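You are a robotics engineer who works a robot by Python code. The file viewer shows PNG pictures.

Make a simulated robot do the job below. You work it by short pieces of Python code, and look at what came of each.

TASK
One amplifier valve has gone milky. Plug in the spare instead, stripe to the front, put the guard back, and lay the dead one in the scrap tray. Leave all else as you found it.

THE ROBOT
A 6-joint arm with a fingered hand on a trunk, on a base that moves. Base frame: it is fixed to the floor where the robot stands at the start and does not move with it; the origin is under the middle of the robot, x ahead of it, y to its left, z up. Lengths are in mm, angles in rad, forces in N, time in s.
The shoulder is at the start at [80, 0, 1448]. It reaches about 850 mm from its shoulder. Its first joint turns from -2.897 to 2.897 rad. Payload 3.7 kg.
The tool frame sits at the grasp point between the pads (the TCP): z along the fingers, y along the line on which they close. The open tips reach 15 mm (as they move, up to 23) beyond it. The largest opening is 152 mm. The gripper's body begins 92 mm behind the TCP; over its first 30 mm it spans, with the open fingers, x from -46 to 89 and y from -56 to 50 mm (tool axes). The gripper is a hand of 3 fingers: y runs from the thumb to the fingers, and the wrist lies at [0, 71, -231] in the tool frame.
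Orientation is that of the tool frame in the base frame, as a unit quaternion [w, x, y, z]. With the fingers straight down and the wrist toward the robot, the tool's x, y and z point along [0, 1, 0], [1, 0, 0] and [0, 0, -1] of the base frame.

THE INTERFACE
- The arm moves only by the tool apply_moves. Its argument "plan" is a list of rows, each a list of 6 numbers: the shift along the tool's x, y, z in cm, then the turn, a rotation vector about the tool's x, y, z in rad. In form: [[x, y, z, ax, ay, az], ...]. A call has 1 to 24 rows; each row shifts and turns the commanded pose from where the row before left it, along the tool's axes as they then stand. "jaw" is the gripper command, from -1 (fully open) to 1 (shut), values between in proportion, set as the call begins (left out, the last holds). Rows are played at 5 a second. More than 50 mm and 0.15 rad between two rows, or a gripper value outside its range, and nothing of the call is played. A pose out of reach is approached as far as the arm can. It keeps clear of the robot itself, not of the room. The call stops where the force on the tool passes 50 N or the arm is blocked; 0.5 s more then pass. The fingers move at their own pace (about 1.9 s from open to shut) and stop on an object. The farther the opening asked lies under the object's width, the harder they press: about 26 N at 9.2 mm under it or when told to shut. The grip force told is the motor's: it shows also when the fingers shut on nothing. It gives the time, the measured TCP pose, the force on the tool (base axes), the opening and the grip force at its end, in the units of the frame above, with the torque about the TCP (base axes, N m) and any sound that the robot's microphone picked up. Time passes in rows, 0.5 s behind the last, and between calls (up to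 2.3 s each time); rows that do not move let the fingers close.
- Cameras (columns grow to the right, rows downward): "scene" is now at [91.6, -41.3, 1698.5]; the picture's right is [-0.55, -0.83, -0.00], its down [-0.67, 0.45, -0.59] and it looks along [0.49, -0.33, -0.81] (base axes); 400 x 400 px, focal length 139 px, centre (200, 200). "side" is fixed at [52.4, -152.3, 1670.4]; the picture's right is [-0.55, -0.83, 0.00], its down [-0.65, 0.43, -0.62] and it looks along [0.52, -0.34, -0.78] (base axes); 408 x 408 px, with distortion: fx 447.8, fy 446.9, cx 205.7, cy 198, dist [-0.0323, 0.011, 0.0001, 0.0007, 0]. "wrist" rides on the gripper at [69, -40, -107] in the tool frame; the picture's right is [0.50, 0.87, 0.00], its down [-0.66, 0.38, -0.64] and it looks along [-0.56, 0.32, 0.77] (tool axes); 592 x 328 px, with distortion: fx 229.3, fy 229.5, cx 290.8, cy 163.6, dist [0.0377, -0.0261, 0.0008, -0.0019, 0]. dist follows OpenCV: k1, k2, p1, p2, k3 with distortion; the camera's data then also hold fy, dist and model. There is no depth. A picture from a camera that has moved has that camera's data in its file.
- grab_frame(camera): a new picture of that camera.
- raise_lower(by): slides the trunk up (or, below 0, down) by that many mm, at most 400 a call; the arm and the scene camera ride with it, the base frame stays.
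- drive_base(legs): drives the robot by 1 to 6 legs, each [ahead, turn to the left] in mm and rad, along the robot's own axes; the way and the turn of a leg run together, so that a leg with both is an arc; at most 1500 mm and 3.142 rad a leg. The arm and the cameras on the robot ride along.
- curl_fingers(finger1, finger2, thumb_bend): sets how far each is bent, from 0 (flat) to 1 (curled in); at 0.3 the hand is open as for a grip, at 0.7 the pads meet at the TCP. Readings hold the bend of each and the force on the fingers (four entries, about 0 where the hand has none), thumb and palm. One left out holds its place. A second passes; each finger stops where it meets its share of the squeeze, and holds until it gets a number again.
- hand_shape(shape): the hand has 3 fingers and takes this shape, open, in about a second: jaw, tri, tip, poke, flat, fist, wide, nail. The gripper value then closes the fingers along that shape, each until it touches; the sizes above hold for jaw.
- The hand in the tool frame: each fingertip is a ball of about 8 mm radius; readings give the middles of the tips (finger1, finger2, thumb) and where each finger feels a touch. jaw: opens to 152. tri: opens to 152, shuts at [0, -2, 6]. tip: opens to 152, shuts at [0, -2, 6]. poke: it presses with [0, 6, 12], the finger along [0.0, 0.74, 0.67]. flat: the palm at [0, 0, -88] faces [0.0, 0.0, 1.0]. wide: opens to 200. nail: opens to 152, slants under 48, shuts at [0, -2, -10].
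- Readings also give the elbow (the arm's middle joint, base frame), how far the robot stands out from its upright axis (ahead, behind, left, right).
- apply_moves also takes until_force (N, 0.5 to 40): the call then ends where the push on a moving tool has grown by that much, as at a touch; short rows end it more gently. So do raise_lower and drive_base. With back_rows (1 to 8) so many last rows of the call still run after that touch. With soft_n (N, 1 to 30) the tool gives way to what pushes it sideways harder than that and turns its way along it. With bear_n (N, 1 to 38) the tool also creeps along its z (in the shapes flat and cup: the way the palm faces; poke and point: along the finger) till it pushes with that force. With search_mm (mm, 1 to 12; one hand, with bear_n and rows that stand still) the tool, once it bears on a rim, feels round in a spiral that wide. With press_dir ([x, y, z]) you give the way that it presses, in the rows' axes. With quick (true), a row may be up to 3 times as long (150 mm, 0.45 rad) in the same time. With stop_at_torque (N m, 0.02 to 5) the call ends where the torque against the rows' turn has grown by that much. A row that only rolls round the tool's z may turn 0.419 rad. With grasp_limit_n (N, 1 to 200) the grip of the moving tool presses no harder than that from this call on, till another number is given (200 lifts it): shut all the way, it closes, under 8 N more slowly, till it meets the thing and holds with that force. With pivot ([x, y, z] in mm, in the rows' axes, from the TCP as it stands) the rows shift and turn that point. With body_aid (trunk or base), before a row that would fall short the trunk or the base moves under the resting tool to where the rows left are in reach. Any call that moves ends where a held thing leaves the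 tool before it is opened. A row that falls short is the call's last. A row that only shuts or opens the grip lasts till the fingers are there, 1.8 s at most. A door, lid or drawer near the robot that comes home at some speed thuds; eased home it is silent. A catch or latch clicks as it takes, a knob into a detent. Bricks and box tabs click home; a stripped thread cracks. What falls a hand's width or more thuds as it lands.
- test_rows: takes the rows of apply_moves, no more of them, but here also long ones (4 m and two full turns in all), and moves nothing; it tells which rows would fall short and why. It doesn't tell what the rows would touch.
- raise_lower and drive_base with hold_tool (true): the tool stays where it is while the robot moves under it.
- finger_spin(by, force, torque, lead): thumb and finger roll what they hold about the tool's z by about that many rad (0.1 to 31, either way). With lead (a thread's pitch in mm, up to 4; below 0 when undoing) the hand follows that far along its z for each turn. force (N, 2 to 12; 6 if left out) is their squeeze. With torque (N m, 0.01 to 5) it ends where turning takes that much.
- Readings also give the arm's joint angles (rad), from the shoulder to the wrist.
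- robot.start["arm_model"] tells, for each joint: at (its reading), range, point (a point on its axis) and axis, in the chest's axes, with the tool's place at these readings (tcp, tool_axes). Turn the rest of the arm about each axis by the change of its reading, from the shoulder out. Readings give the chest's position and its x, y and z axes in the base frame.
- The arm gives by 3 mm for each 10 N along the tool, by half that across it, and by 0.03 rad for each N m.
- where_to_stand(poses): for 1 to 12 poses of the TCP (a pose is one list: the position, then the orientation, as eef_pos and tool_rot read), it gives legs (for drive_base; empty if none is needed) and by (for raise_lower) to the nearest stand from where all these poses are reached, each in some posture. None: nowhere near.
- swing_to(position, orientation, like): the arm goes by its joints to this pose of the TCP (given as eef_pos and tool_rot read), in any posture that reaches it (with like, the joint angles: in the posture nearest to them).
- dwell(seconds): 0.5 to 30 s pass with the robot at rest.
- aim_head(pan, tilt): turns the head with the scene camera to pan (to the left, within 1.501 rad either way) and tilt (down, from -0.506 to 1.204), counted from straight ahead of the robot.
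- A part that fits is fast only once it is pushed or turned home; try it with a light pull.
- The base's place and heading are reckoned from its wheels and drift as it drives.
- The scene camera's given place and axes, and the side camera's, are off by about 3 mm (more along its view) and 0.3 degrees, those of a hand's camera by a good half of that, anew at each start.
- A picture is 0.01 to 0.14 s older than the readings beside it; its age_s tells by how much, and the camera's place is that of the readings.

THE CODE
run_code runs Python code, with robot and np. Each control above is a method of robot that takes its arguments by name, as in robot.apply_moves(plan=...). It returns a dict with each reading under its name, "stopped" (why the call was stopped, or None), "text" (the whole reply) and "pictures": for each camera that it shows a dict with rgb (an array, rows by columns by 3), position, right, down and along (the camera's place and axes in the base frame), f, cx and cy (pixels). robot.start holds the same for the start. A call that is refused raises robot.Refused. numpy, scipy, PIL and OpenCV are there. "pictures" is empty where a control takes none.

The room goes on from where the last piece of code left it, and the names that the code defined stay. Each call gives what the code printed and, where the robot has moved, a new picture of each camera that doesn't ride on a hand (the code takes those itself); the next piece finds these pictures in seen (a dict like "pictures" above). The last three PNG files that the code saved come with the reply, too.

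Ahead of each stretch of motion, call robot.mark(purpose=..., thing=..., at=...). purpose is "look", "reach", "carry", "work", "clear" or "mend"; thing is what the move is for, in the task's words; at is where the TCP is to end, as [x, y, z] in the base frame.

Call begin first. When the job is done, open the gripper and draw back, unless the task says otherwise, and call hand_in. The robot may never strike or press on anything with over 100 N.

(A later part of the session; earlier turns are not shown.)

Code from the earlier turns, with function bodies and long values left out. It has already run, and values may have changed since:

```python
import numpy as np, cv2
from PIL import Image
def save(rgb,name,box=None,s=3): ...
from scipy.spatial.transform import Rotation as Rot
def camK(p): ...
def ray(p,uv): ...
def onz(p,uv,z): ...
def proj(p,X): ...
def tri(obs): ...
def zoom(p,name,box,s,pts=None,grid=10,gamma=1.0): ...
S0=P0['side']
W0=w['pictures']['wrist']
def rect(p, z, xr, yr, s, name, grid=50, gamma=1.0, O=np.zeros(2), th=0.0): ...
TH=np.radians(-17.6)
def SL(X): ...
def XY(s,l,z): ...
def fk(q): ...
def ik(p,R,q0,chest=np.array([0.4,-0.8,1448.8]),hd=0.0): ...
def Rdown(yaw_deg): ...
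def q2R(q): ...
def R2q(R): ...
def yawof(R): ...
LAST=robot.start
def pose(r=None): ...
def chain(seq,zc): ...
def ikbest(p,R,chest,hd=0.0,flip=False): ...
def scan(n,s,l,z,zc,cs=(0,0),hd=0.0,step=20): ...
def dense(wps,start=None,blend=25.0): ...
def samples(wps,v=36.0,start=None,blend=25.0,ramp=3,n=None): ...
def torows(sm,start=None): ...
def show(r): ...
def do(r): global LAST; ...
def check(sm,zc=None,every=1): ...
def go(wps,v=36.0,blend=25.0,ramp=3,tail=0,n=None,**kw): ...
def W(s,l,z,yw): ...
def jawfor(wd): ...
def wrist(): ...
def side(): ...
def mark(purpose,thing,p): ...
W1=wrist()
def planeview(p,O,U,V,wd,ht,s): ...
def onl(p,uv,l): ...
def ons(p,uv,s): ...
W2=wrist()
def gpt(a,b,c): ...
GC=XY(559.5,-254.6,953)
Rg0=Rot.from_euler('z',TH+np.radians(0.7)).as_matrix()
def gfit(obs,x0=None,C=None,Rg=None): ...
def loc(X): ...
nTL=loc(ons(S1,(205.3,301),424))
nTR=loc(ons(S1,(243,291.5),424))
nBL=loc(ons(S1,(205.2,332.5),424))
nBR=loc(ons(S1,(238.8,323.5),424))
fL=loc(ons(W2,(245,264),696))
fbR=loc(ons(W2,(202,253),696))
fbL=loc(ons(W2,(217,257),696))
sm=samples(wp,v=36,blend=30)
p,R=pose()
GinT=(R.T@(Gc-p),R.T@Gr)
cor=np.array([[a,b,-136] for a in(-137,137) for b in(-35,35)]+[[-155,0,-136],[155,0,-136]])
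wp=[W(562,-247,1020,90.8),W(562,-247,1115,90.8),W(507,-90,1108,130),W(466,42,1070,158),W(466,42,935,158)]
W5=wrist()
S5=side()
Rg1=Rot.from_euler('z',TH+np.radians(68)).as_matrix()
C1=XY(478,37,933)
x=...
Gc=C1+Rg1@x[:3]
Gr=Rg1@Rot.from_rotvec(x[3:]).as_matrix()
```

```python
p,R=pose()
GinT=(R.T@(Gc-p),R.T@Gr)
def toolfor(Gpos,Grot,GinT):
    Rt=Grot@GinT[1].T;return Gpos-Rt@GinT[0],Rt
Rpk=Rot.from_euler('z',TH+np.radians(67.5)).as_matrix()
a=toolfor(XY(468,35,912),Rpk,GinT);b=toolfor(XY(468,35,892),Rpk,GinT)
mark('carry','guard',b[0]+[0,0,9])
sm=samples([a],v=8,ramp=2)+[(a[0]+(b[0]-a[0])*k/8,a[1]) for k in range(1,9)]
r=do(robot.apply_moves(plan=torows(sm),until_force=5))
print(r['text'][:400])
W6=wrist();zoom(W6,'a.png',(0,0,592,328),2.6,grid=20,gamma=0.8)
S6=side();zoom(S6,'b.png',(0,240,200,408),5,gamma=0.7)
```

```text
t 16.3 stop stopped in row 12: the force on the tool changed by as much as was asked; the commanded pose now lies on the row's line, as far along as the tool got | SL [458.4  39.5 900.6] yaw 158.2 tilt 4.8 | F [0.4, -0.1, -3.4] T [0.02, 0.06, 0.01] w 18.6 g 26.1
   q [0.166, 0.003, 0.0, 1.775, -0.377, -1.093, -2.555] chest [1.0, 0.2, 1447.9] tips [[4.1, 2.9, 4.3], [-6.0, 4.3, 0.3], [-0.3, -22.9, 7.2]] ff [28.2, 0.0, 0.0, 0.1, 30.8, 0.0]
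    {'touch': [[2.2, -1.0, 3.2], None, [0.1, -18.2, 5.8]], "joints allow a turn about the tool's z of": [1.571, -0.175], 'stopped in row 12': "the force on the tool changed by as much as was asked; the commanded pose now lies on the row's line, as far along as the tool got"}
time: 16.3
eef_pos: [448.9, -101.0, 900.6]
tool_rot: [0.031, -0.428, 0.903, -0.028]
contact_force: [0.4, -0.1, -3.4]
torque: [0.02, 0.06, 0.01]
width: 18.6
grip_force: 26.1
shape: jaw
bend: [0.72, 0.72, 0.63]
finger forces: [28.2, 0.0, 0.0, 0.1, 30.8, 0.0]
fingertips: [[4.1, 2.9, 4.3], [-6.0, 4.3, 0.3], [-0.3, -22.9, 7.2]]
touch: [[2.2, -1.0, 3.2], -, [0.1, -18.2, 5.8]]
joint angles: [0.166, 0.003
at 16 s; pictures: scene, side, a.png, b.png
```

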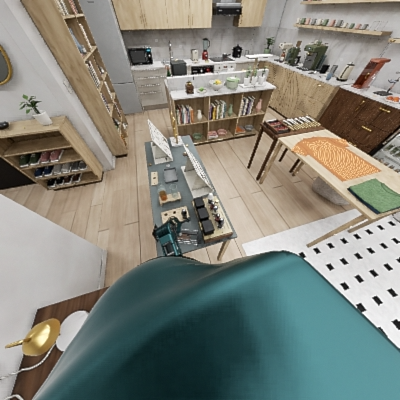

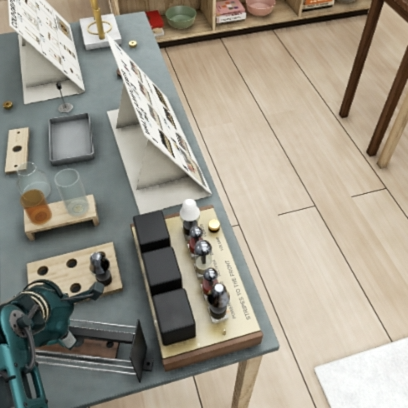

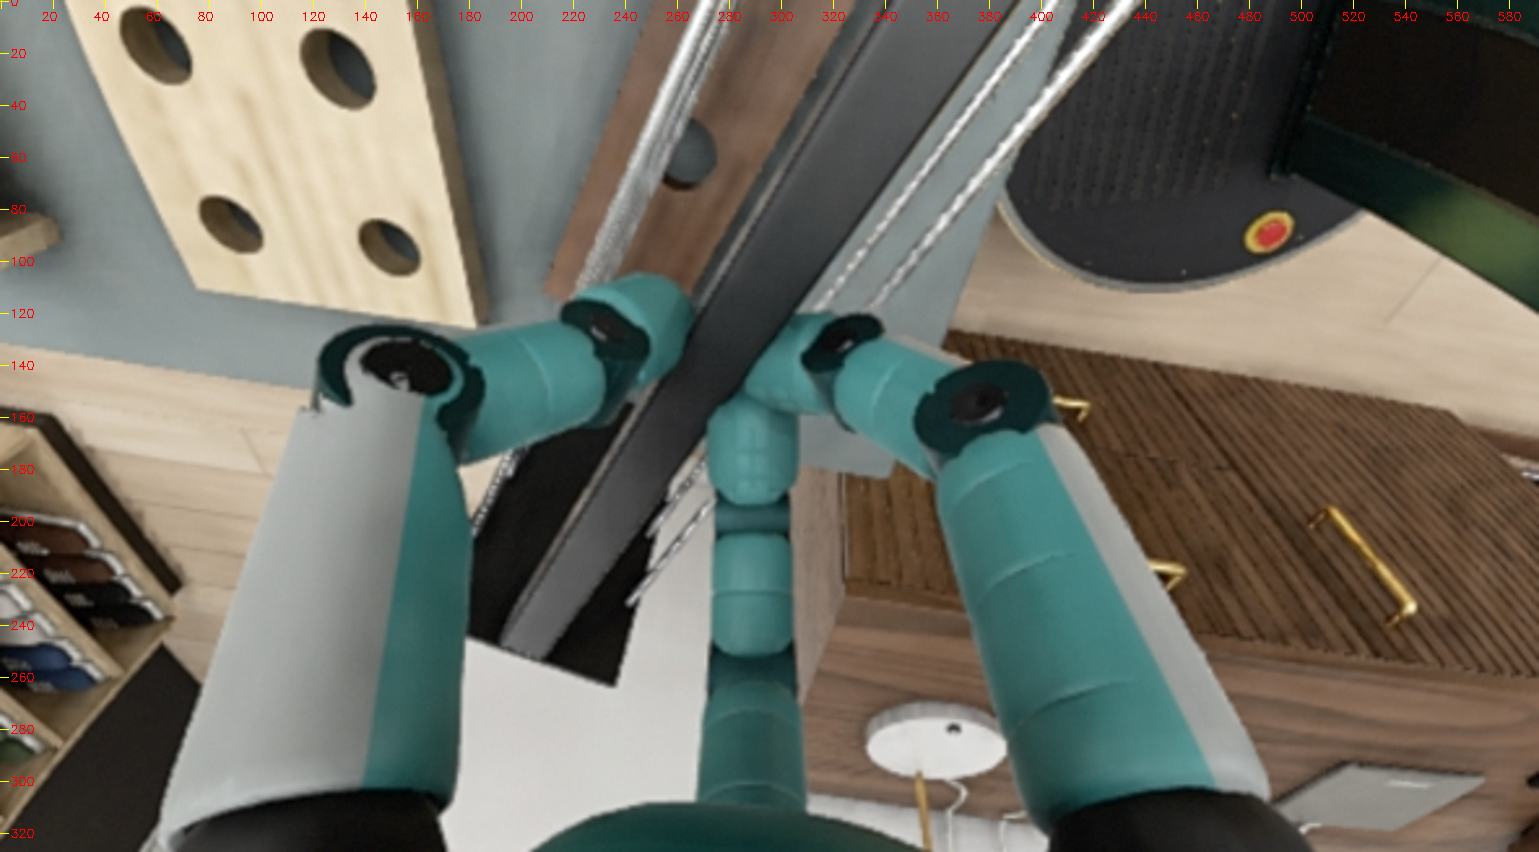

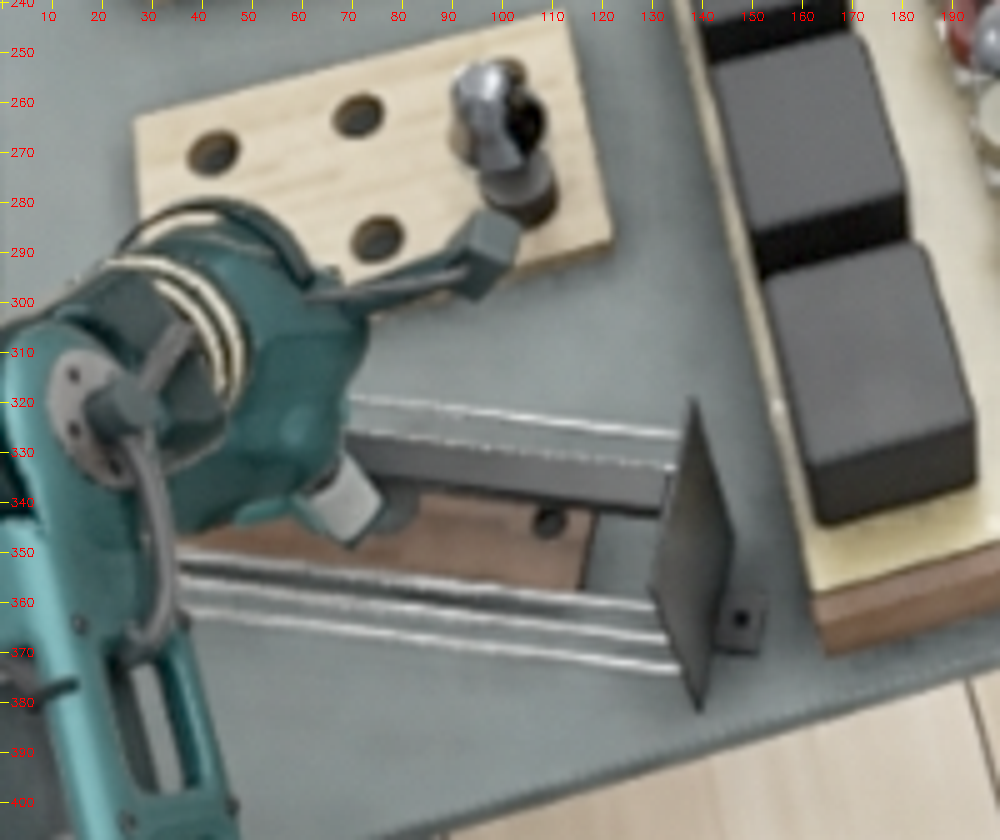

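```python
fr=[side() for i in range(5)]
S6=dict(fr[0]);S6['rgb']=np.mean([f['rgb'] for f in fr],0).astype(np.uint8)
def circ(s,l,z,r,n=48): return np.array([XY(s+r*np.cos(a),l+r*np.sin(a),z) for a in np.linspace(0,2*np.pi,n,endpoint=False)])
zoom(S6,'a.png',(170,190,240,345),8,gamma=0.8)
for n,obs in [('milky top',[(S6,(188.5,203)),(W0,(566,213))]),('driver top',[(S6,(195,229.5)),(W1,(264.5,119)),(W2,(250,151))]),('rect top',[(S6,(202,245)),(W1,(284,84)),(W2,(277,116))]),
 ('mark milky',[(W1,(244,110.5))]),('mark drv',[(W1,(258,80))]),('mark rect',[(W1,(275.5,43.5))])]:
    if len(obs)>1: X,e=tri(obs);print(n,SL(X).round(1),e)
    else: print(n,SL(onz(obs[0][0],obs[0][1],817)).round(1))
print('pin',SL(onz(S6,(223.3,333),817)))
prof=[(0,14.5),(22,15),(62,21),(95,13),(107,0.5)]
pts=np.vstack([circ(616,-42.5,778+h,r,24) for h,r in prof])
zoom(W1,'b.png',(355,120,415,190),14,pts=proj(W1,pts),gamma=0.7)
zoom(S0,'c.png',(80,243,120,293),18,pts=proj(S0,pts),gamma=0.7)
```

```text
milky top [ 661.5 -253.8  931.8] [array([ 0.7, -0.8]), array([ 0.8, -1.3])]
driver top [ 625.  -255.2  886.9] [array([-0.3, -1.4]), array([ 0.1, -0.9]), array([ 1.3, -1.7])]
rect top [ 571.7 -256.1  902.5] [array([-0.2, -0.6]), array([1. , 0.7]), array([-0.8, -2.3])]
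mark milky [ 666.5 -276.1  817. ]
mark drv [ 614.  -276.9  817. ]
mark rect [ 561.5 -276.8  817. ]
pin [ 413.933 -255.529  817.   ]
at 16 s; pictures: a.png, b.png, c.png
```

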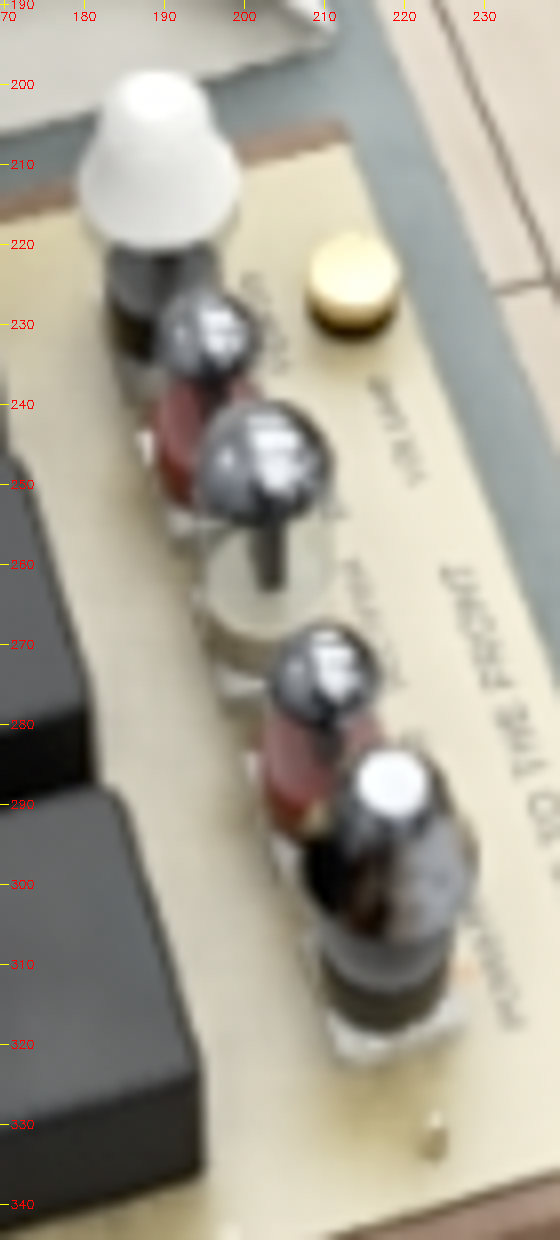

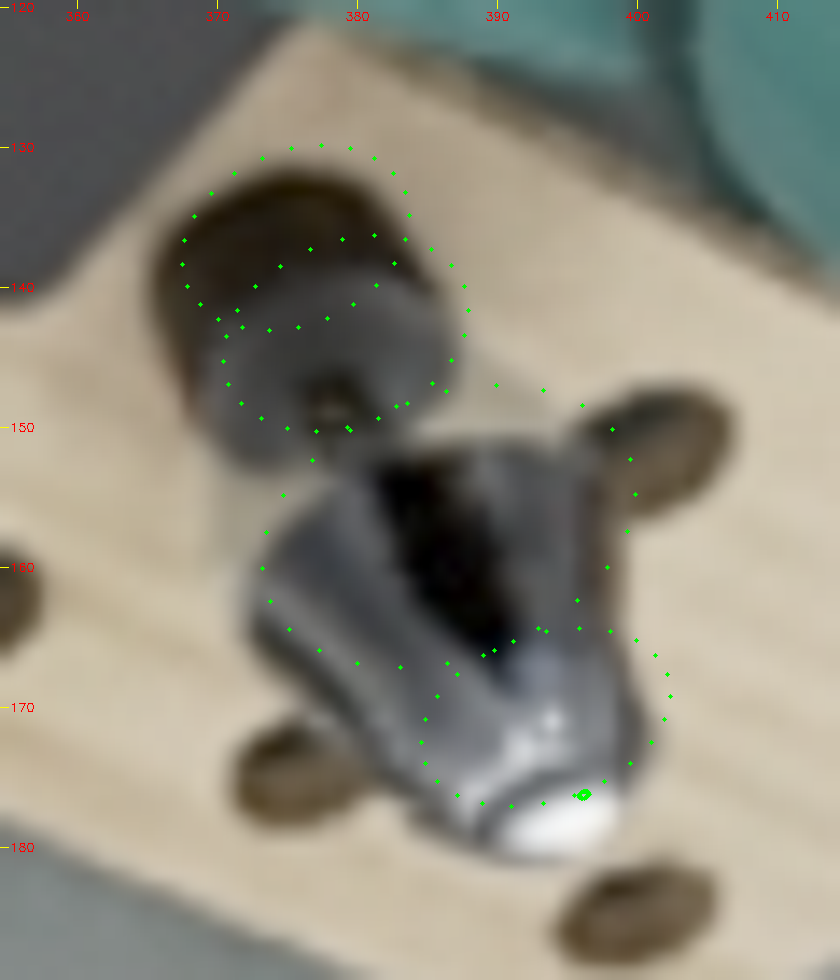

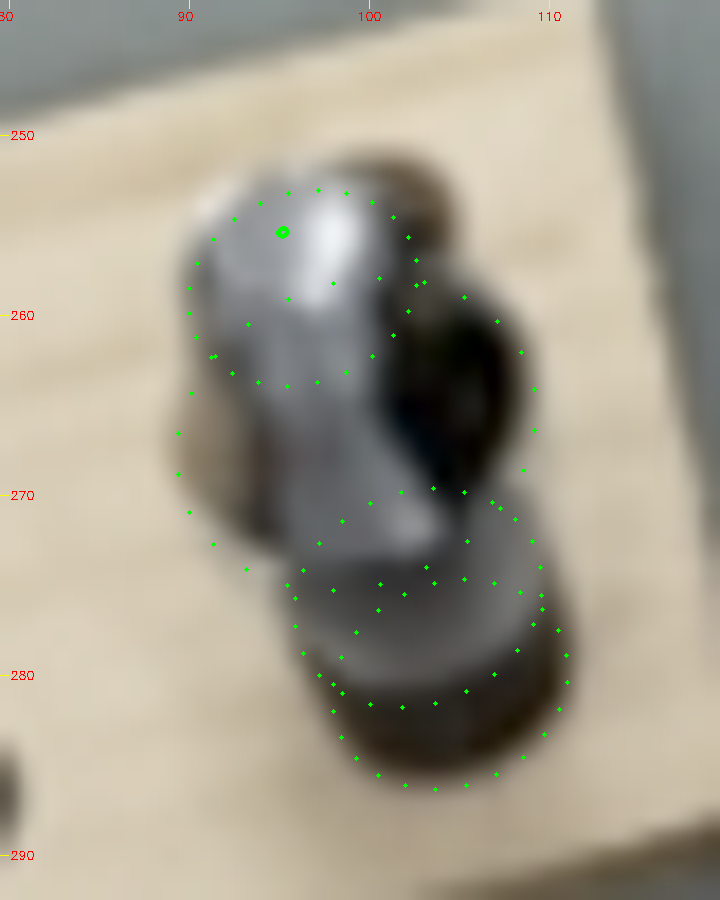

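```python
def feas(s,l,z,yw,cs,hd,zs=range(1180,1481,30)):
    ok=[]
    for zc in zs:
        ch=XY(cs[0],cs[1],zc);p=XY(s,l,z)
        az=np.arctan2(p[1]-ch[1],p[0]-ch[0])-hd
        q,e,_=ik(p,Rdown(yw),[-az,0.8,0,0.9,-0.4,-1.2,-2.0],ch,hd)
        if e<0.5 and q[3]>0.4 and q[5]>-1.97 and q[6]>-2.95: ok.append(zc)
    return (ok[0],ok[-1]) if ok else None
PS=[('V60',666,-254,893,60),('V60up',666,-254,990,60),('V75',666,-254,893,75),('V75up',666,-254,990,75),('V90',666,-254,893,90),('V90up',666,-254,990,90),('rack150',617,89,850,150),('rack150up',617,89,990,150),('sp130',618,-42,850,130),('sp160',618,-42,850,160),('sp180',618,-42,850,180),('spup',618,-42,990,150),('park',462,38,905,158),('parkup',466,42,1060,158),('Gmid',507,-90,1105,130),('Gup',562,-250,1105,90),('G',560,-250,958,90)]
for ahead,turn in [(0,0),(60,-0.6),(90,-0.9),(100,-1.3)]:
    a0=-TH;ch=ahead*np.sinc(turn/2/np.pi);cs=(ch*np.cos(a0+turn/2),ch*np.sin(a0+turn/2))
    print('stand',ahead,turn,np.round(cs),'shoulder',(np.array(cs)+80*np.array([np.cos(a0+turn),np.sin(a0+turn)])).round())
    print('  ',[(n,feas(s,l,z,y,cs,turn)) for n,s,l,z,y in PS])
```

```text
stand 0 0 [0. 0.] shoulder [76. 24.]
   [('V60', None), ('V60up', None), ('V75', None), ('V75up', None), ('V90', None), ('V90up', None), ('rack150', (1180, 1420)), ('rack150up', (1180, 1480)), ('sp130', (1180, 1420)), ('sp160', (1180, 1450)), ('sp180', None), ('spup', (1180, 1480)), ('park', (1240, 1480)), ('parkup', (1390, 1480)), ('Gmid', (1420, 1480)), ('Gup', (1300, 1480)), ('G', (1180, 1480))]
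stand 60 -0.6 [59.  0.] shoulder [136. -23.]
   [('V60', (1180, 1240)), ('V60up', (1270, 1330)), ('V75', (1180, 1300)), ('V75up', (1210, 1390)), ('V90', (1180, 1360)), ('V90up', (1180, 1450)), ('rack150', (1180, 1480)), ('rack150up', (1270, 1480)), ('sp130', (1180, 1480)), ('sp160', (1180, 1480)), ('sp180', None), ('spup', (1240, 1480)), ('park', (1270, 1480)), ('parkup', (1420, 1480)), ('Gmid', (1450, 1480)), ('Gup', (1420, 1480)), ('G', (1270, 1480))]
stand 90 -0.9 [ 86. -12.] shoulder [152. -57.]
   [('V60', (1270, 1330)), ('V60up', (1360, 1420)), ('V75', (1210, 1360)), ('V75up', (1300, 1450)), ('V90', (1180, 1390)), ('V90up', (1240, 1480)), ('rack150', (1180, 1480)), ('rack150up', (1270, 1480)), ('sp130', (1180, 1480)), ('sp160', (1180, 1480)), ('sp180', None), ('spup', (1270, 1480)), ('park', (1270, 1480)), ('parkup', (1450, 1480)), ('Gmid', (1480, 1480)), ('Gup', (1480, 1480)), ('G', (1330, 1480))]
stand 100 -1.3 [ 88. -31.] shoulder [131. -98.]
   [('V60', (1240, 1300)), ('V60up', (1360, 1390)), ('V75', (1210, 1330)), ('V75up', (1300, 1450)), ('V90', (1180, 1390)), ('V90up', (1240, 1480)), ('rack150', (1180, 1450)), ('rack150up', (1240, 1480)), ('sp130', (1180, 1480)), ('sp160', (1180, 1480)), ('sp180', (1450, 1480)), ('spup', (1240, 1480)), ('park', (1270, 1480)), ('parkup', (1420, 1480)), ('Gmid', (1480, 1480)), ('Gup', (1480, 1480)), ('G', (1330, 1480))]
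at 16 s; pictures: none, as the robot has not moved
```

```python
p,R=pose()
mark('clear','guard',XY(462,38,1040))
r=do(robot.apply_moves(plan=torows([(p-[0,0,0.8],R)]*4),jaw=jawfor(60)))
PARK=(p,R)
W7=wrist();zoom(W7,'a.png',(0,0,592,328),2.6,grid=20,gamma=0.8)
```

```text
t 18.3 stop None | SL [458.3  40.1 900.7] yaw 158.2 tilt 4.9 | F [-0.6, -0.6, 0.5] T [0.02, 0.01, -0.02] w 60.8 g 0.0
   q [0.166, 0.003, 0.0, 1.77, -0.379, -1.087, -2.552] chest [0.9, -0.8, 1448.6] tips [[34.5, 18.4, 6.0], [-33.7, 19.2, 6.7], [0.4, -38.6, 6.2]] ff [0.0, 0.0, 0.1, 0.0, 0.1, 0.0]
    {'mean force': [0.12, -0.05, 0.24], "joints allow a turn about the tool's z of": [1.571, -0.175]}
at 18 s; pictures: scene, side, a.png
```

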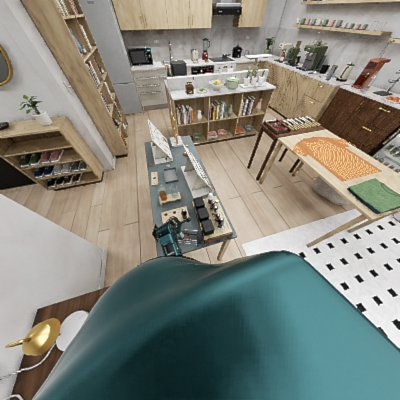

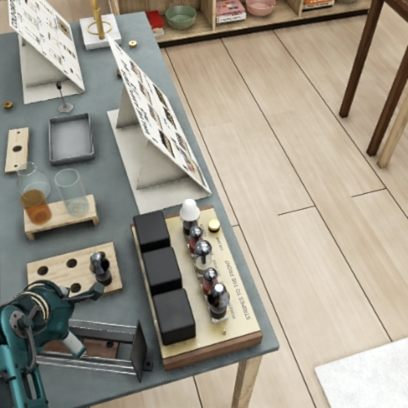

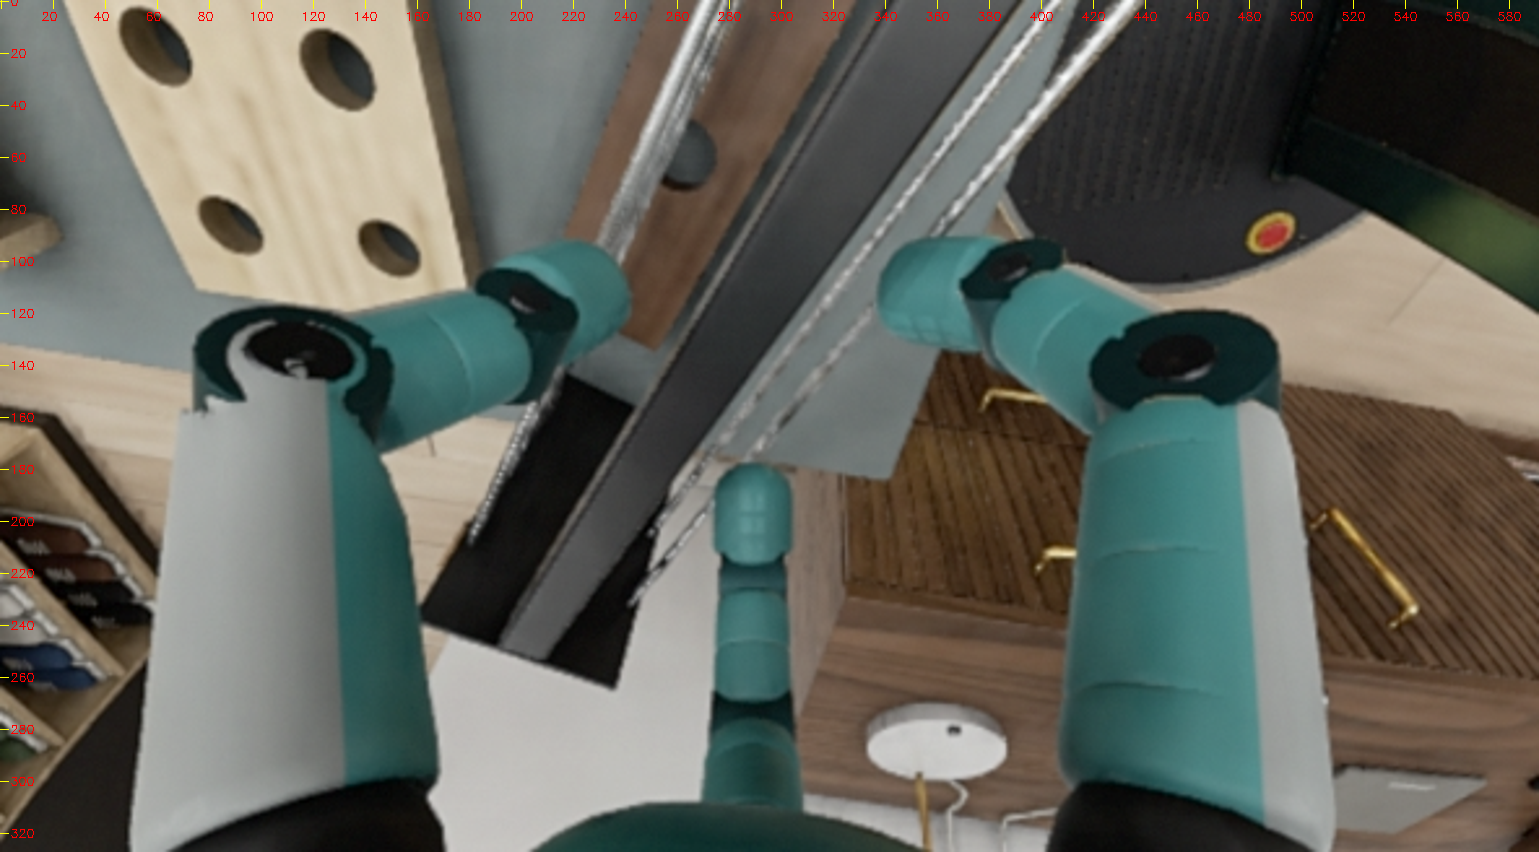

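```python
p,R=pose()
wp=[(p+[0,0,50],R),W(520,40,1110,135)]
sm=samples(wp,v=38,blend=40);check(sm,every=3)
mark('clear','guard',wp[-1][0])
r=go(wp,v=38,blend=40)
W8=wrist();S8=side()
mark('reach','milky valve',XY(666,-254,985))
r=do(robot.drive_base(legs=[[70,-0.7]]))
print(r['robot x, y, heading'],r['stands out'])
W9=wrist();zoom(W9,'a.png',(0,0,592,328),2.6,grid=20,gamma=0.8)
zoom(W8,'b.png',(0,0,592,328),2.6,grid=20,gamma=0.8)
```

```text
0 [458.  40. 913.] 158 [ 0.17  0.    0.    1.81 -0.37 -1.13 -2.57] 0.0 elb [ 113.   29. 1108.]
3 [ 480.   40. 1007.] 150 [ 0.15  0.18  0.    1.97 -0.43 -1.52 -2.57] 0.0 elb [ 171.   39. 1119.]
6 [ 516.   40. 1099.] 137 [ 0.14  0.47  0.    1.92 -0.57 -1.87 -2.53] 0.0 elb [ 262.   55. 1161.]
7 [ 520.   40. 1110.] 135 [ 0.14  0.51  0.    1.9  -0.59 -1.9  -2.53] 0.0 elb [ 272.   57. 1168.]
t 20.4 stop None | SL [ 519.7   40.5 1110.1] yaw 134.9 tilt 0.1 | F [0.0, 0.1, 0.7] T [0.02, -0.01, -0.01] w 61.2 g 0.0
   q [0.143, 0.517, 0.0, 1.902, -0.586, -1.902, -2.532] chest [1.0, -0.7, 1448.6] tips [[34.5, 18.4, 6.0], [-33.7, 19.2, 6.7], [0.4, -38.6, 6.2]] ff [0.0, 0.0, 0.0, 0.0, 0.0, 0.1]
    {"joints allow a turn about the tool's z of": [0.175, -0.524]}
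t 22.8 stop None | SL [ 496.4 -302.1 1111.3] yaw 95.8 tilt 0.1 | F [-1.2, 0.6, -0.2] T [-0.01, -0.01, -0.02] w 61.2 g 0.0
   q [0.143, 0.515, 0.0, 1.904, -0.586, -1.904, -2.532] chest [65.3, -21.3, 1446.9] tips [[34.5, 18.4, 6.0], [-33.7, 19.2, 6.7], [0.4, -38.6, 6.2]] ff [0.0, 0.1, 0.0, 0.0, 0.0, 0.0]
[66.3, -22.2, -0.685] [558.0, 268.0, 304.0, 304.0]
at 23 s; pictures: scene, side, a.png, b.png
```

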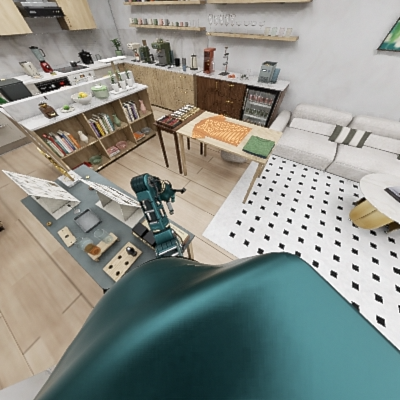

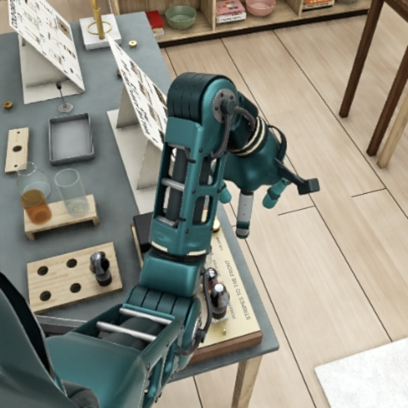

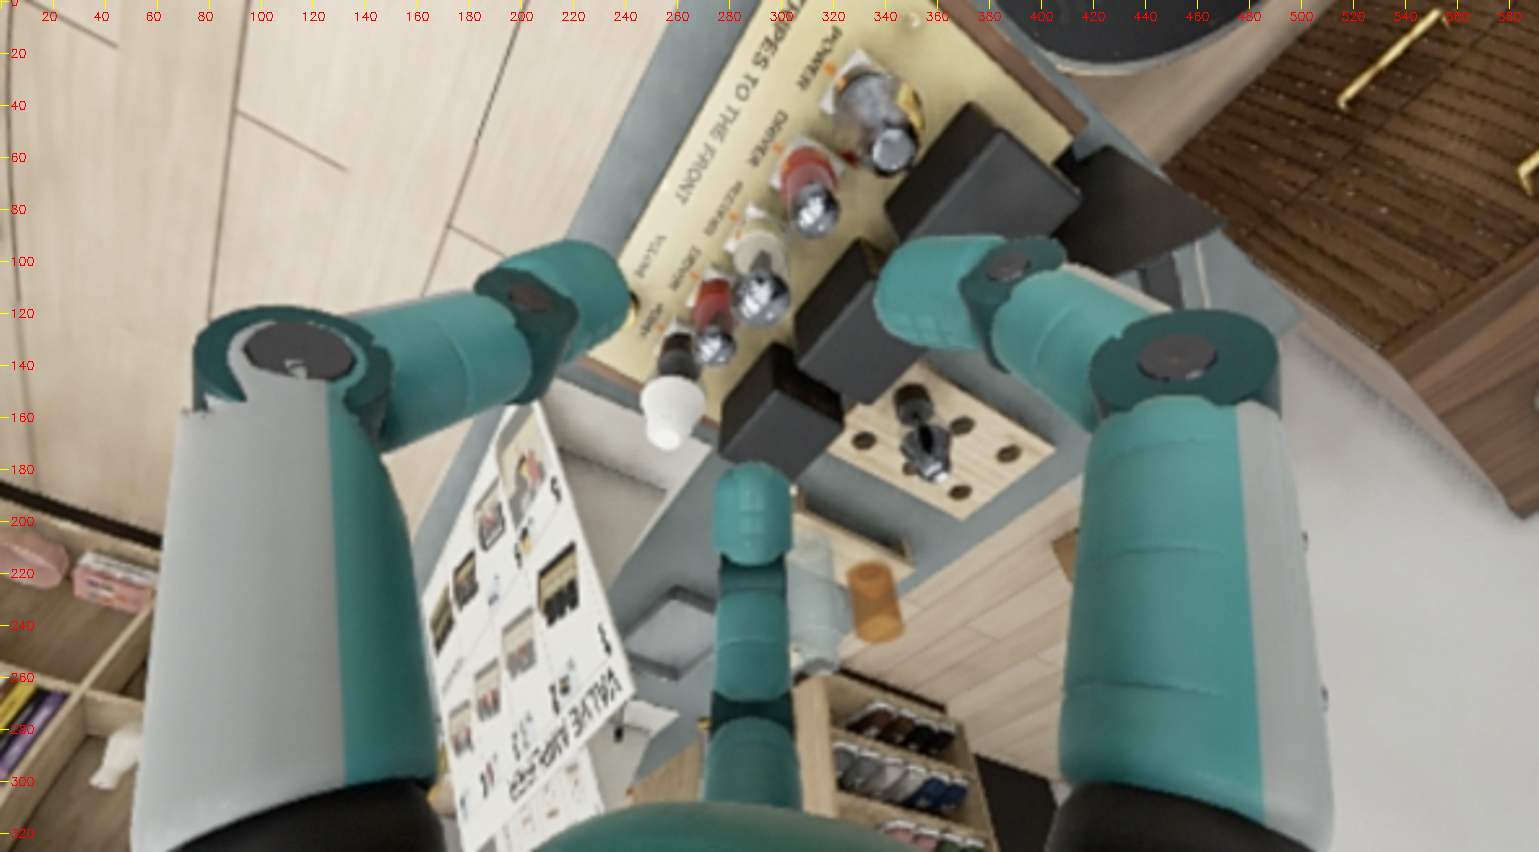

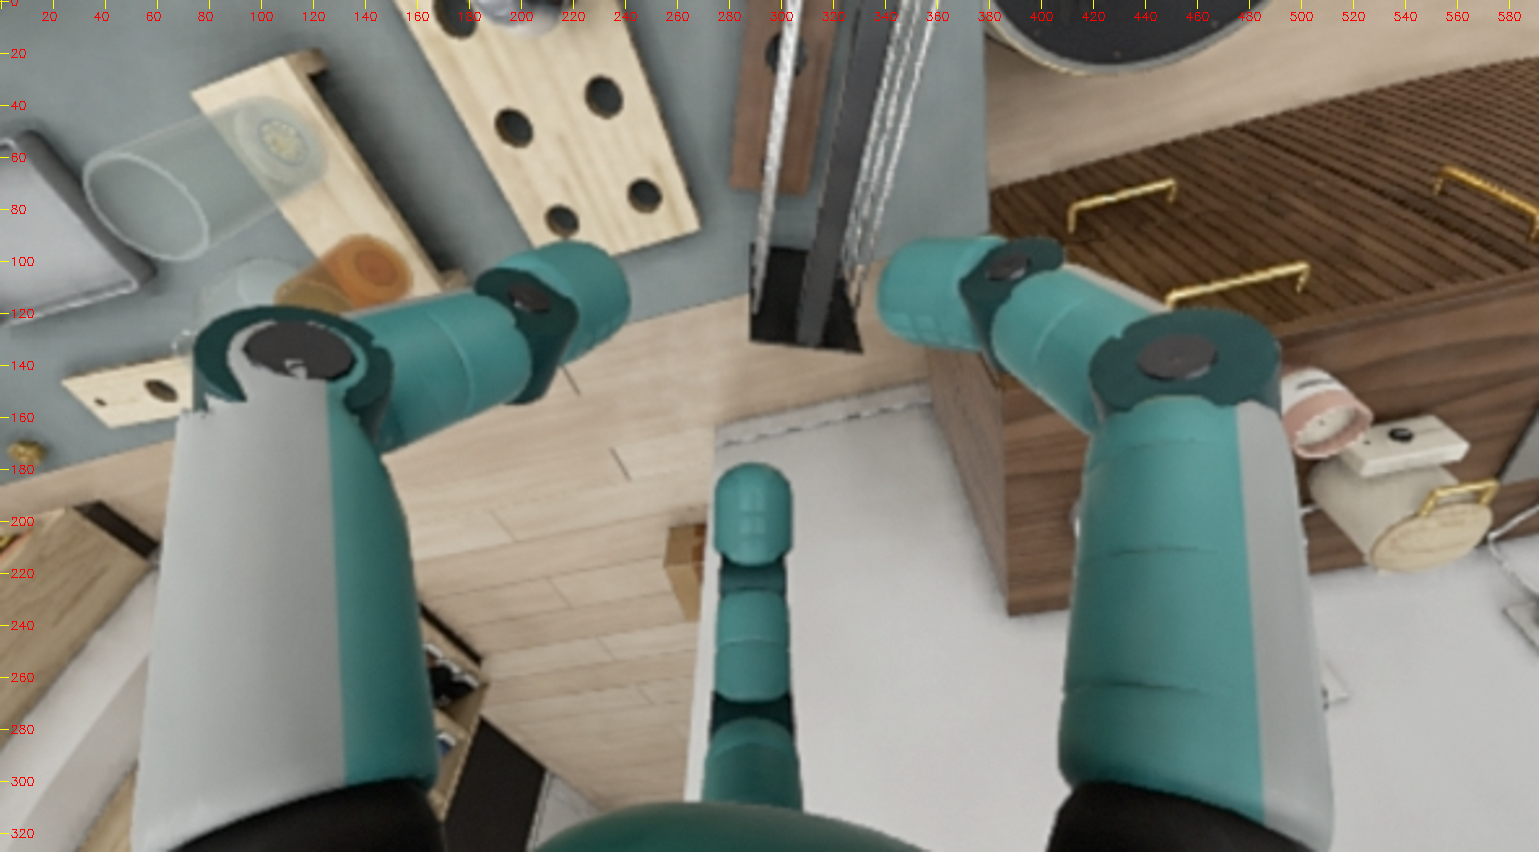

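```python
zoom(W9,'a.png',(220,0,420,205),6,gamma=0.8)
for n,uv,z,ref in [('hole near L',(387.3,173.7),778,(616.7,88.7)),('hole far L',(368.7,188.8),778,(681.8,90.2)),('hole near M',(369.5,163),778,(616.9,22.4)),('hole far R',(331.7,168.7),778,None),('mark milky',(253.3,125.5),817,(666.5,-276.1)),('mark rect',(281.5,83),817,(561.5,-276.8)),('mark near',(318.5,26),817,None),('milky top',(256,168),932,None)]:
    print(n,SL(onz(W9,uv,z)).round(1),ref)
print('W1',[SL(onz(W1,uv,778)).round(1) for uv in [(424,164),(400,184.5),(401,151),(351.3,163)]])
print('W8',[SL(onz(W8,uv,778)).round(1) for uv in [(247.5,74.3),(215.5,84),(231.7,36.5),(197.3,48.5)]])
```

```text
hole near L [617.1  91.9 778. ] (616.7, 88.7)
hole far L [683.9  95.7 778. ] (681.8, 90.2)
hole near M [619.  27. 778.] (616.9, 22.4)
hole far R [688.2 -36.8 778. ] None
mark milky [ 671.  -270.1  817. ] (666.5, -276.1)
mark rect [ 566.9 -272.1  817. ] (561.5, -276.8)
mark near [ 462.6 -274.8  817. ] None
milky top [ 670.9 -248.5  932. ] None
W1 [array([616.7,  88.5, 778. ]), array([682.7,  91.3, 778. ]), array([616.3,  23.3, 778. ]), array([687.8, -40.5, 778. ])]
W8 [array([617.6,  88.3, 778. ]), array([684.3,  89.9, 778. ]), array([619.5,  22.7, 778. ]), array([685.6,  24.8, 778. ])]
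at 23 s; pictures: a.png
```

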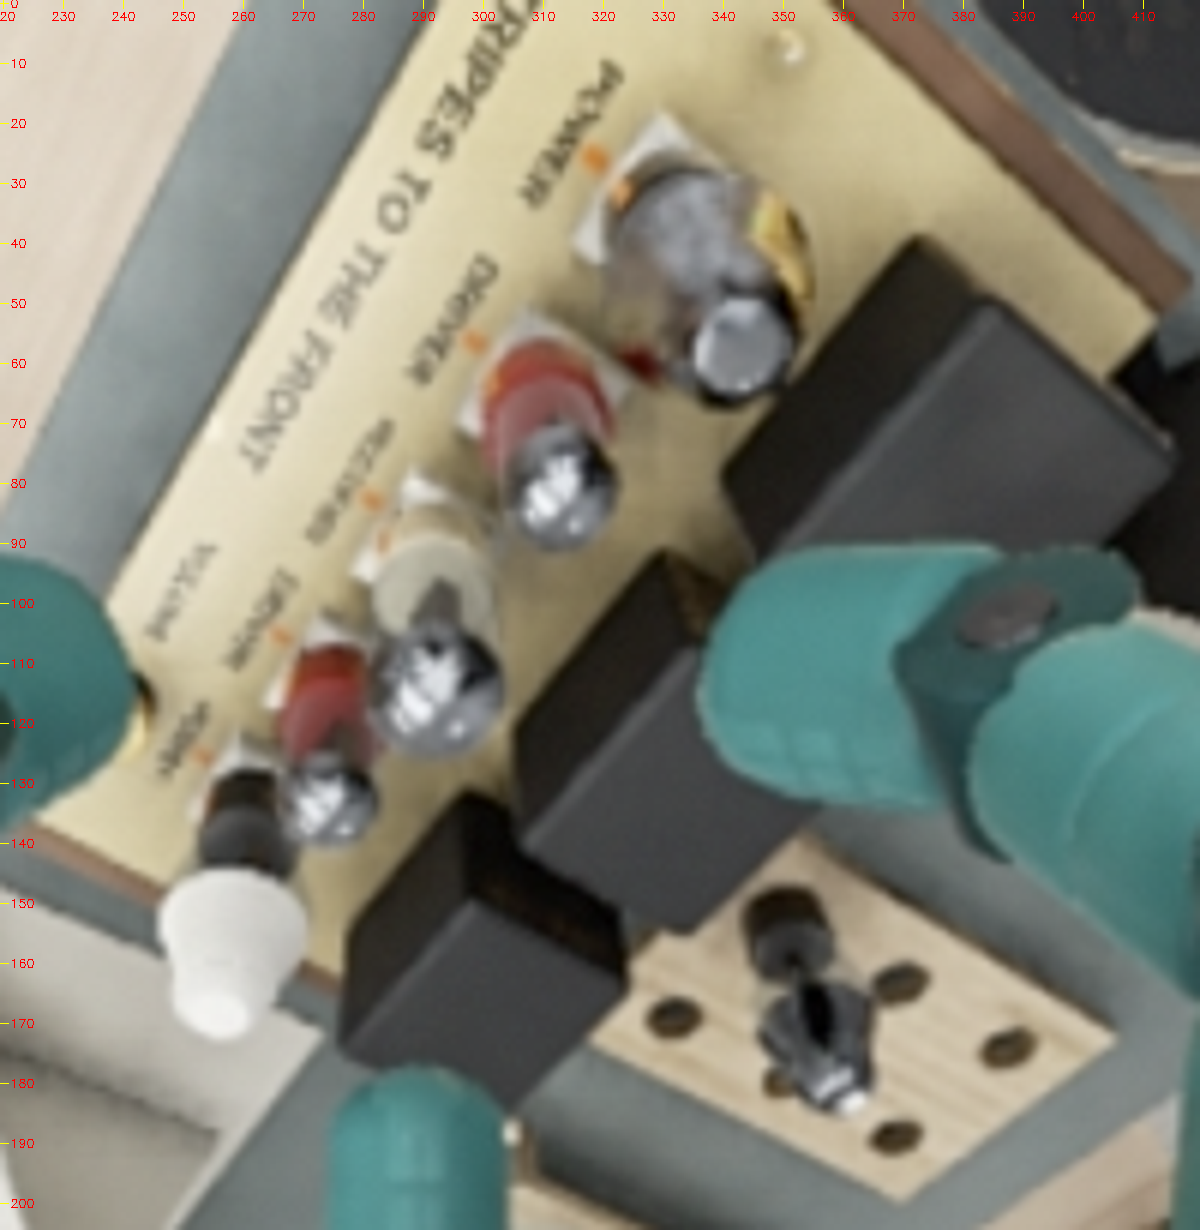

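```python
wp=[W(668,-249,1130,78)]
sm=samples(wp,v=38);check(sm,every=3)
print(SL(LAST['chest position']))
for z in (985,895,1000): check([W(670,-249,z,78)],zc=1297)
```

```text
0 [ 508. -299. 1113.] 95 [ 0.13  0.55  0.    1.85 -0.6  -1.9  -2.5 ] 0.0 elb [ 325. -130. 1174.]
3 [ 599. -270. 1123.] 85 [-0.03  0.76  0.    1.45 -0.71 -1.9  -2.18] 0.0 elb [ 389. -120. 1225.]
6 [ 668. -249. 1130.] 78 [-0.11  1.    0.    0.98 -0.73 -1.84 -1.88] 0.0 elb [ 437. -112. 1291.]
[  68.684   -0.558 1446.9  ]
0 [ 670. -249.  985.] 78 [-0.11  1.01  0.    0.97 -0.73 -1.84 -1.88] 0.0 elb [ 440. -112. 1145.]
0 [ 670. -249.  895.] 78 [-0.11  0.95  0.    0.75 -0.7  -1.63 -1.7 ] 0.0 elb [ 430. -109. 1127.]
0 [ 670. -249. 1000.] 78 [-0.11  1.03  0.    0.98 -0.74 -1.87 -1.91] 0.0 elb [ 442. -113. 1151.]
at 23 s; pictures: none, as the robot has not moved
```

```python
mark('reach','milky valve',XY(668,-249,980))
r=go(wp,v=38,jaw=jawfor(64))
W10=wrist()
r=do(robot.raise_lower(by=-150))
W11=wrist();zoom(W11,'a.png',(0,0,592,328),2.6,grid=20,gamma=0.8)
zoom(W10,'b.png',(0,0,592,328),2.6,grid=20,gamma=0.8)
```

```text
t 24.7 stop None | SL [ 668.1 -247.4 1129.8] yaw 78.2 tilt 0.3 | F [0.0, -0.3, -0.3] T [0.03, -0.01, 0.01] w 63.9 g 0.1
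   q [-0.115, 0.988, 0.0, 0.991, -0.733, -1.843, -1.881] chest [65.3, -21.5, 1446.9] tips [[34.6, 19.7, 6.5], [-34.6, 19.8, 5.9], [-0.5, -41.3, 5.8]] ff [0.1, 0.1, 0.0, 0.1, 0.0, 0.1]
    {"joints allow a turn about the tool's z of": [0.524, -1.222]}
t 27.2 stop None | SL [ 668.1 -247.2  982.8] yaw 78.2 tilt 0.3 | F [0.9, -0.8, -0.6] T [0.01, -0.01, 0.0] w 63.9 g 0.1
   q [-0.113, 0.988, 0.0, 0.993, -0.733, -1.843, -1.883] chest [64.3, -22.9, 1298.2] tips [[34.6, 19.7, 6.5], [-34.6, 19.8, 5.9], [-0.5, -41.3, 5.8]] ff [0.1, 0.1, 0.0, 0.0, 0.0, 0.0]
at 27 s; pictures: scene, side, a.png, b.png
```

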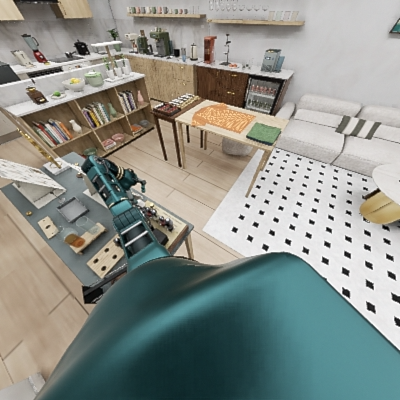

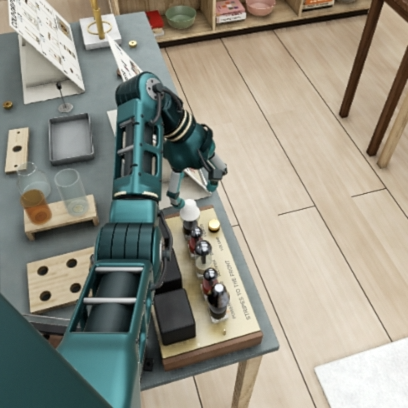

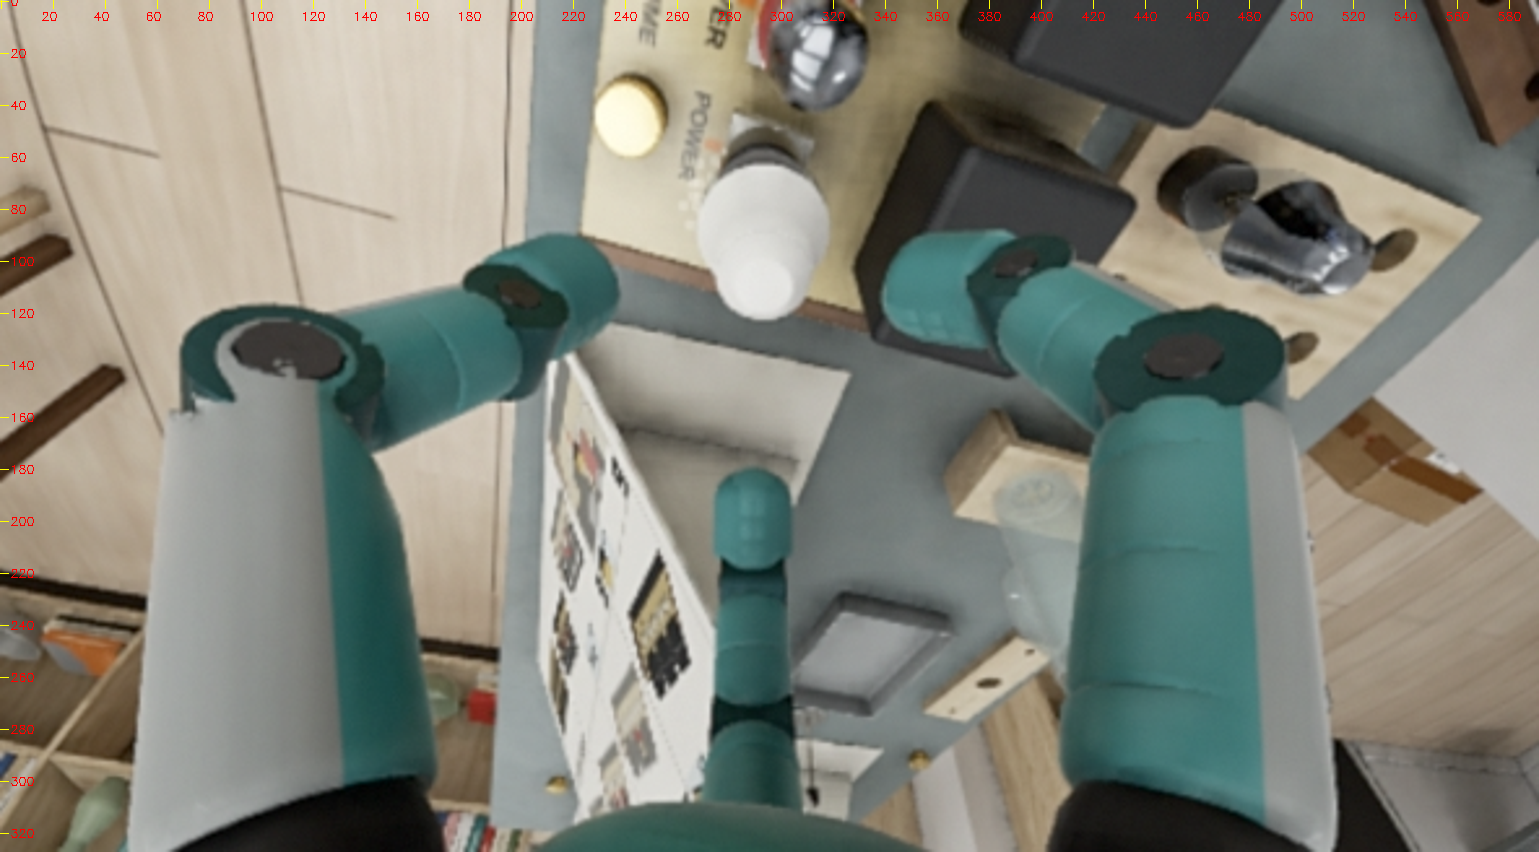

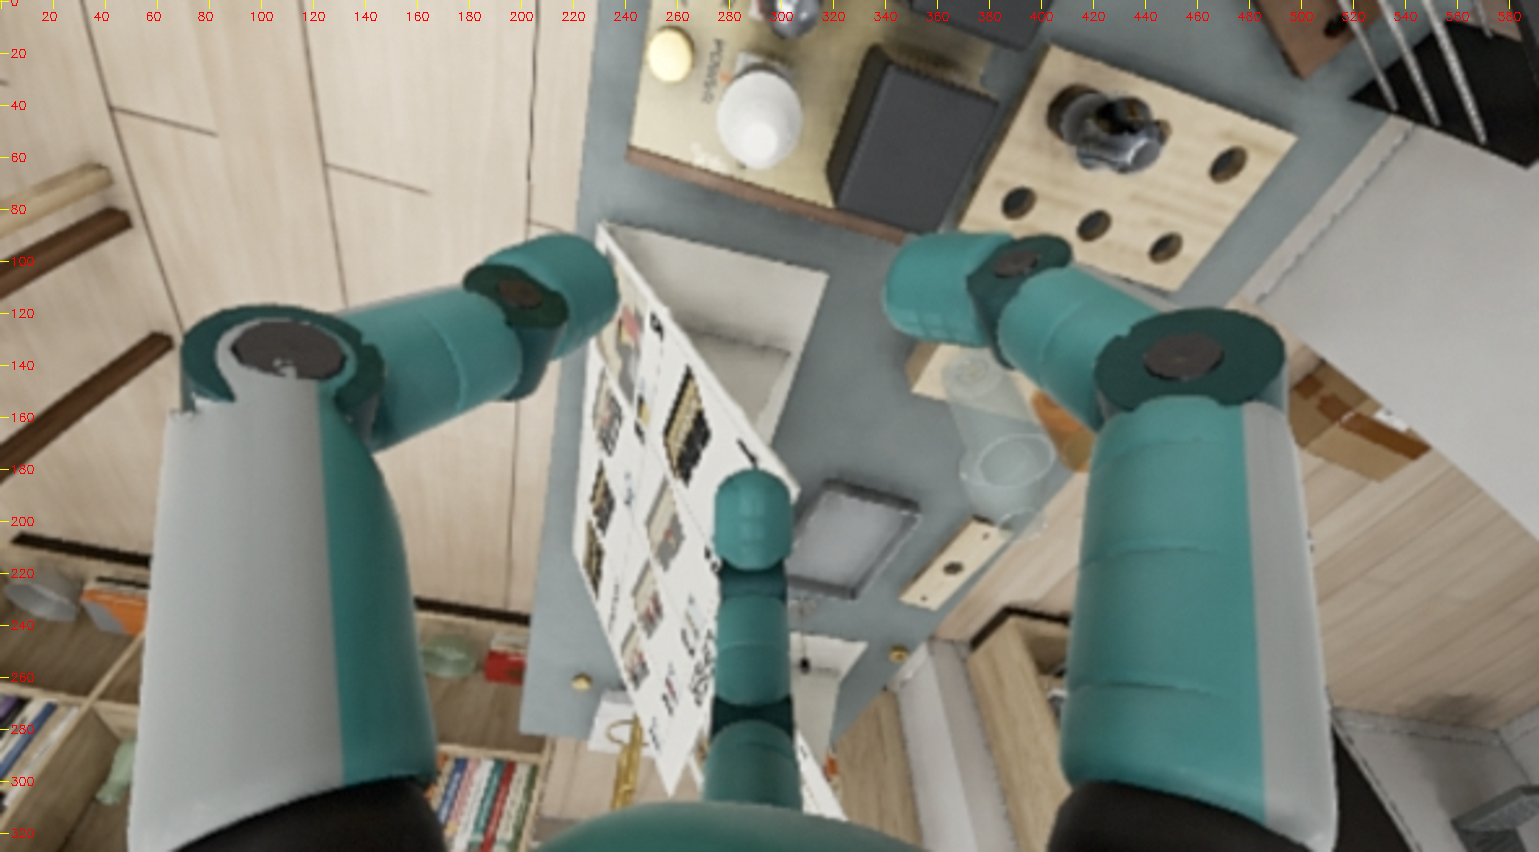

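```python
def avg(cam,n=5):
    fr=[robot.grab_frame(camera=cam)['pictures'][cam] for i in range(n)]
    d=dict(fr[-1]);d['rgb']=np.mean([f['rgb'] for f in fr],0).astype(np.uint8);return d
W11=avg('wrist')
for n,obs in [('top',[(W9,(255.8,168)),(W10,(291,55.5)),(W11,(292.3,111))]),('mark',[(W9,(253.3,125.5)),(W10,(278,28.5)),(W11,(273.5,55))]),('sock corner',[(W9,(259.3,121.5)),(W11,(282,42.5))]),('sp top',[(W9,(361,183)),(W10,(437,57)),(W11,(518,103))])]:
    X,e=tri(obs);print(n,SL(X).round(1),e)
def cmp(views,rings,name='a.png'):
    ims=[]
    for p,box,s in views:
        zoom(p,'t.png',box,s,pts=proj(p,rings),gamma=1.3 if len(box)==4 and GAM else 0.6);ims.append(np.array(Image.open('t.png')))
    h=max(i.shape[0] for i in ims)
    Image.fromarray(np.hstack([np.pad(i,((0,h-i.shape[0]),(0,0),(0,0))) for i in ims])).save(name)
GAM=True
prof=[(0,14.5),(24,15),(66,21),(98,13),(109,8)]
rings=np.vstack([circ(670,-249.5,823+h,r,24) for h,r in prof])
cmp([(W9,(238,115,278,180),12),(W10,(268,15,314,70),12),(W11,(260,35,326,130),8)],rings)
zoom(W11,'b.png',(430,45,545,125),10,gamma=0.55)
zoom(W10,'c.png',(395,20,460,75),16,gamma=0.55)
```

```text
top [ 673.3 -246.4  927.4] [array([ 0.9, -0.3]), array([-0.2, -0.7]), array([-1.5,  2.1])]
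mark [ 669.4 -269.5  817.9] [array([ 0.6, -0.2]), array([-0. , -0.9]), array([-0.9,  1.9])]
sock corner [ 651.8 -265.   823.4] [array([0.7, 0.1]), array([-1.3,  0.3])]
sp top [618.6 -42.7 888.4] [array([-0.8, -0.4]), array([ 2.3, -1.3]), array([-1.7,  1.8])]
at 27 s; pictures: a.png, b.png, c.png
```

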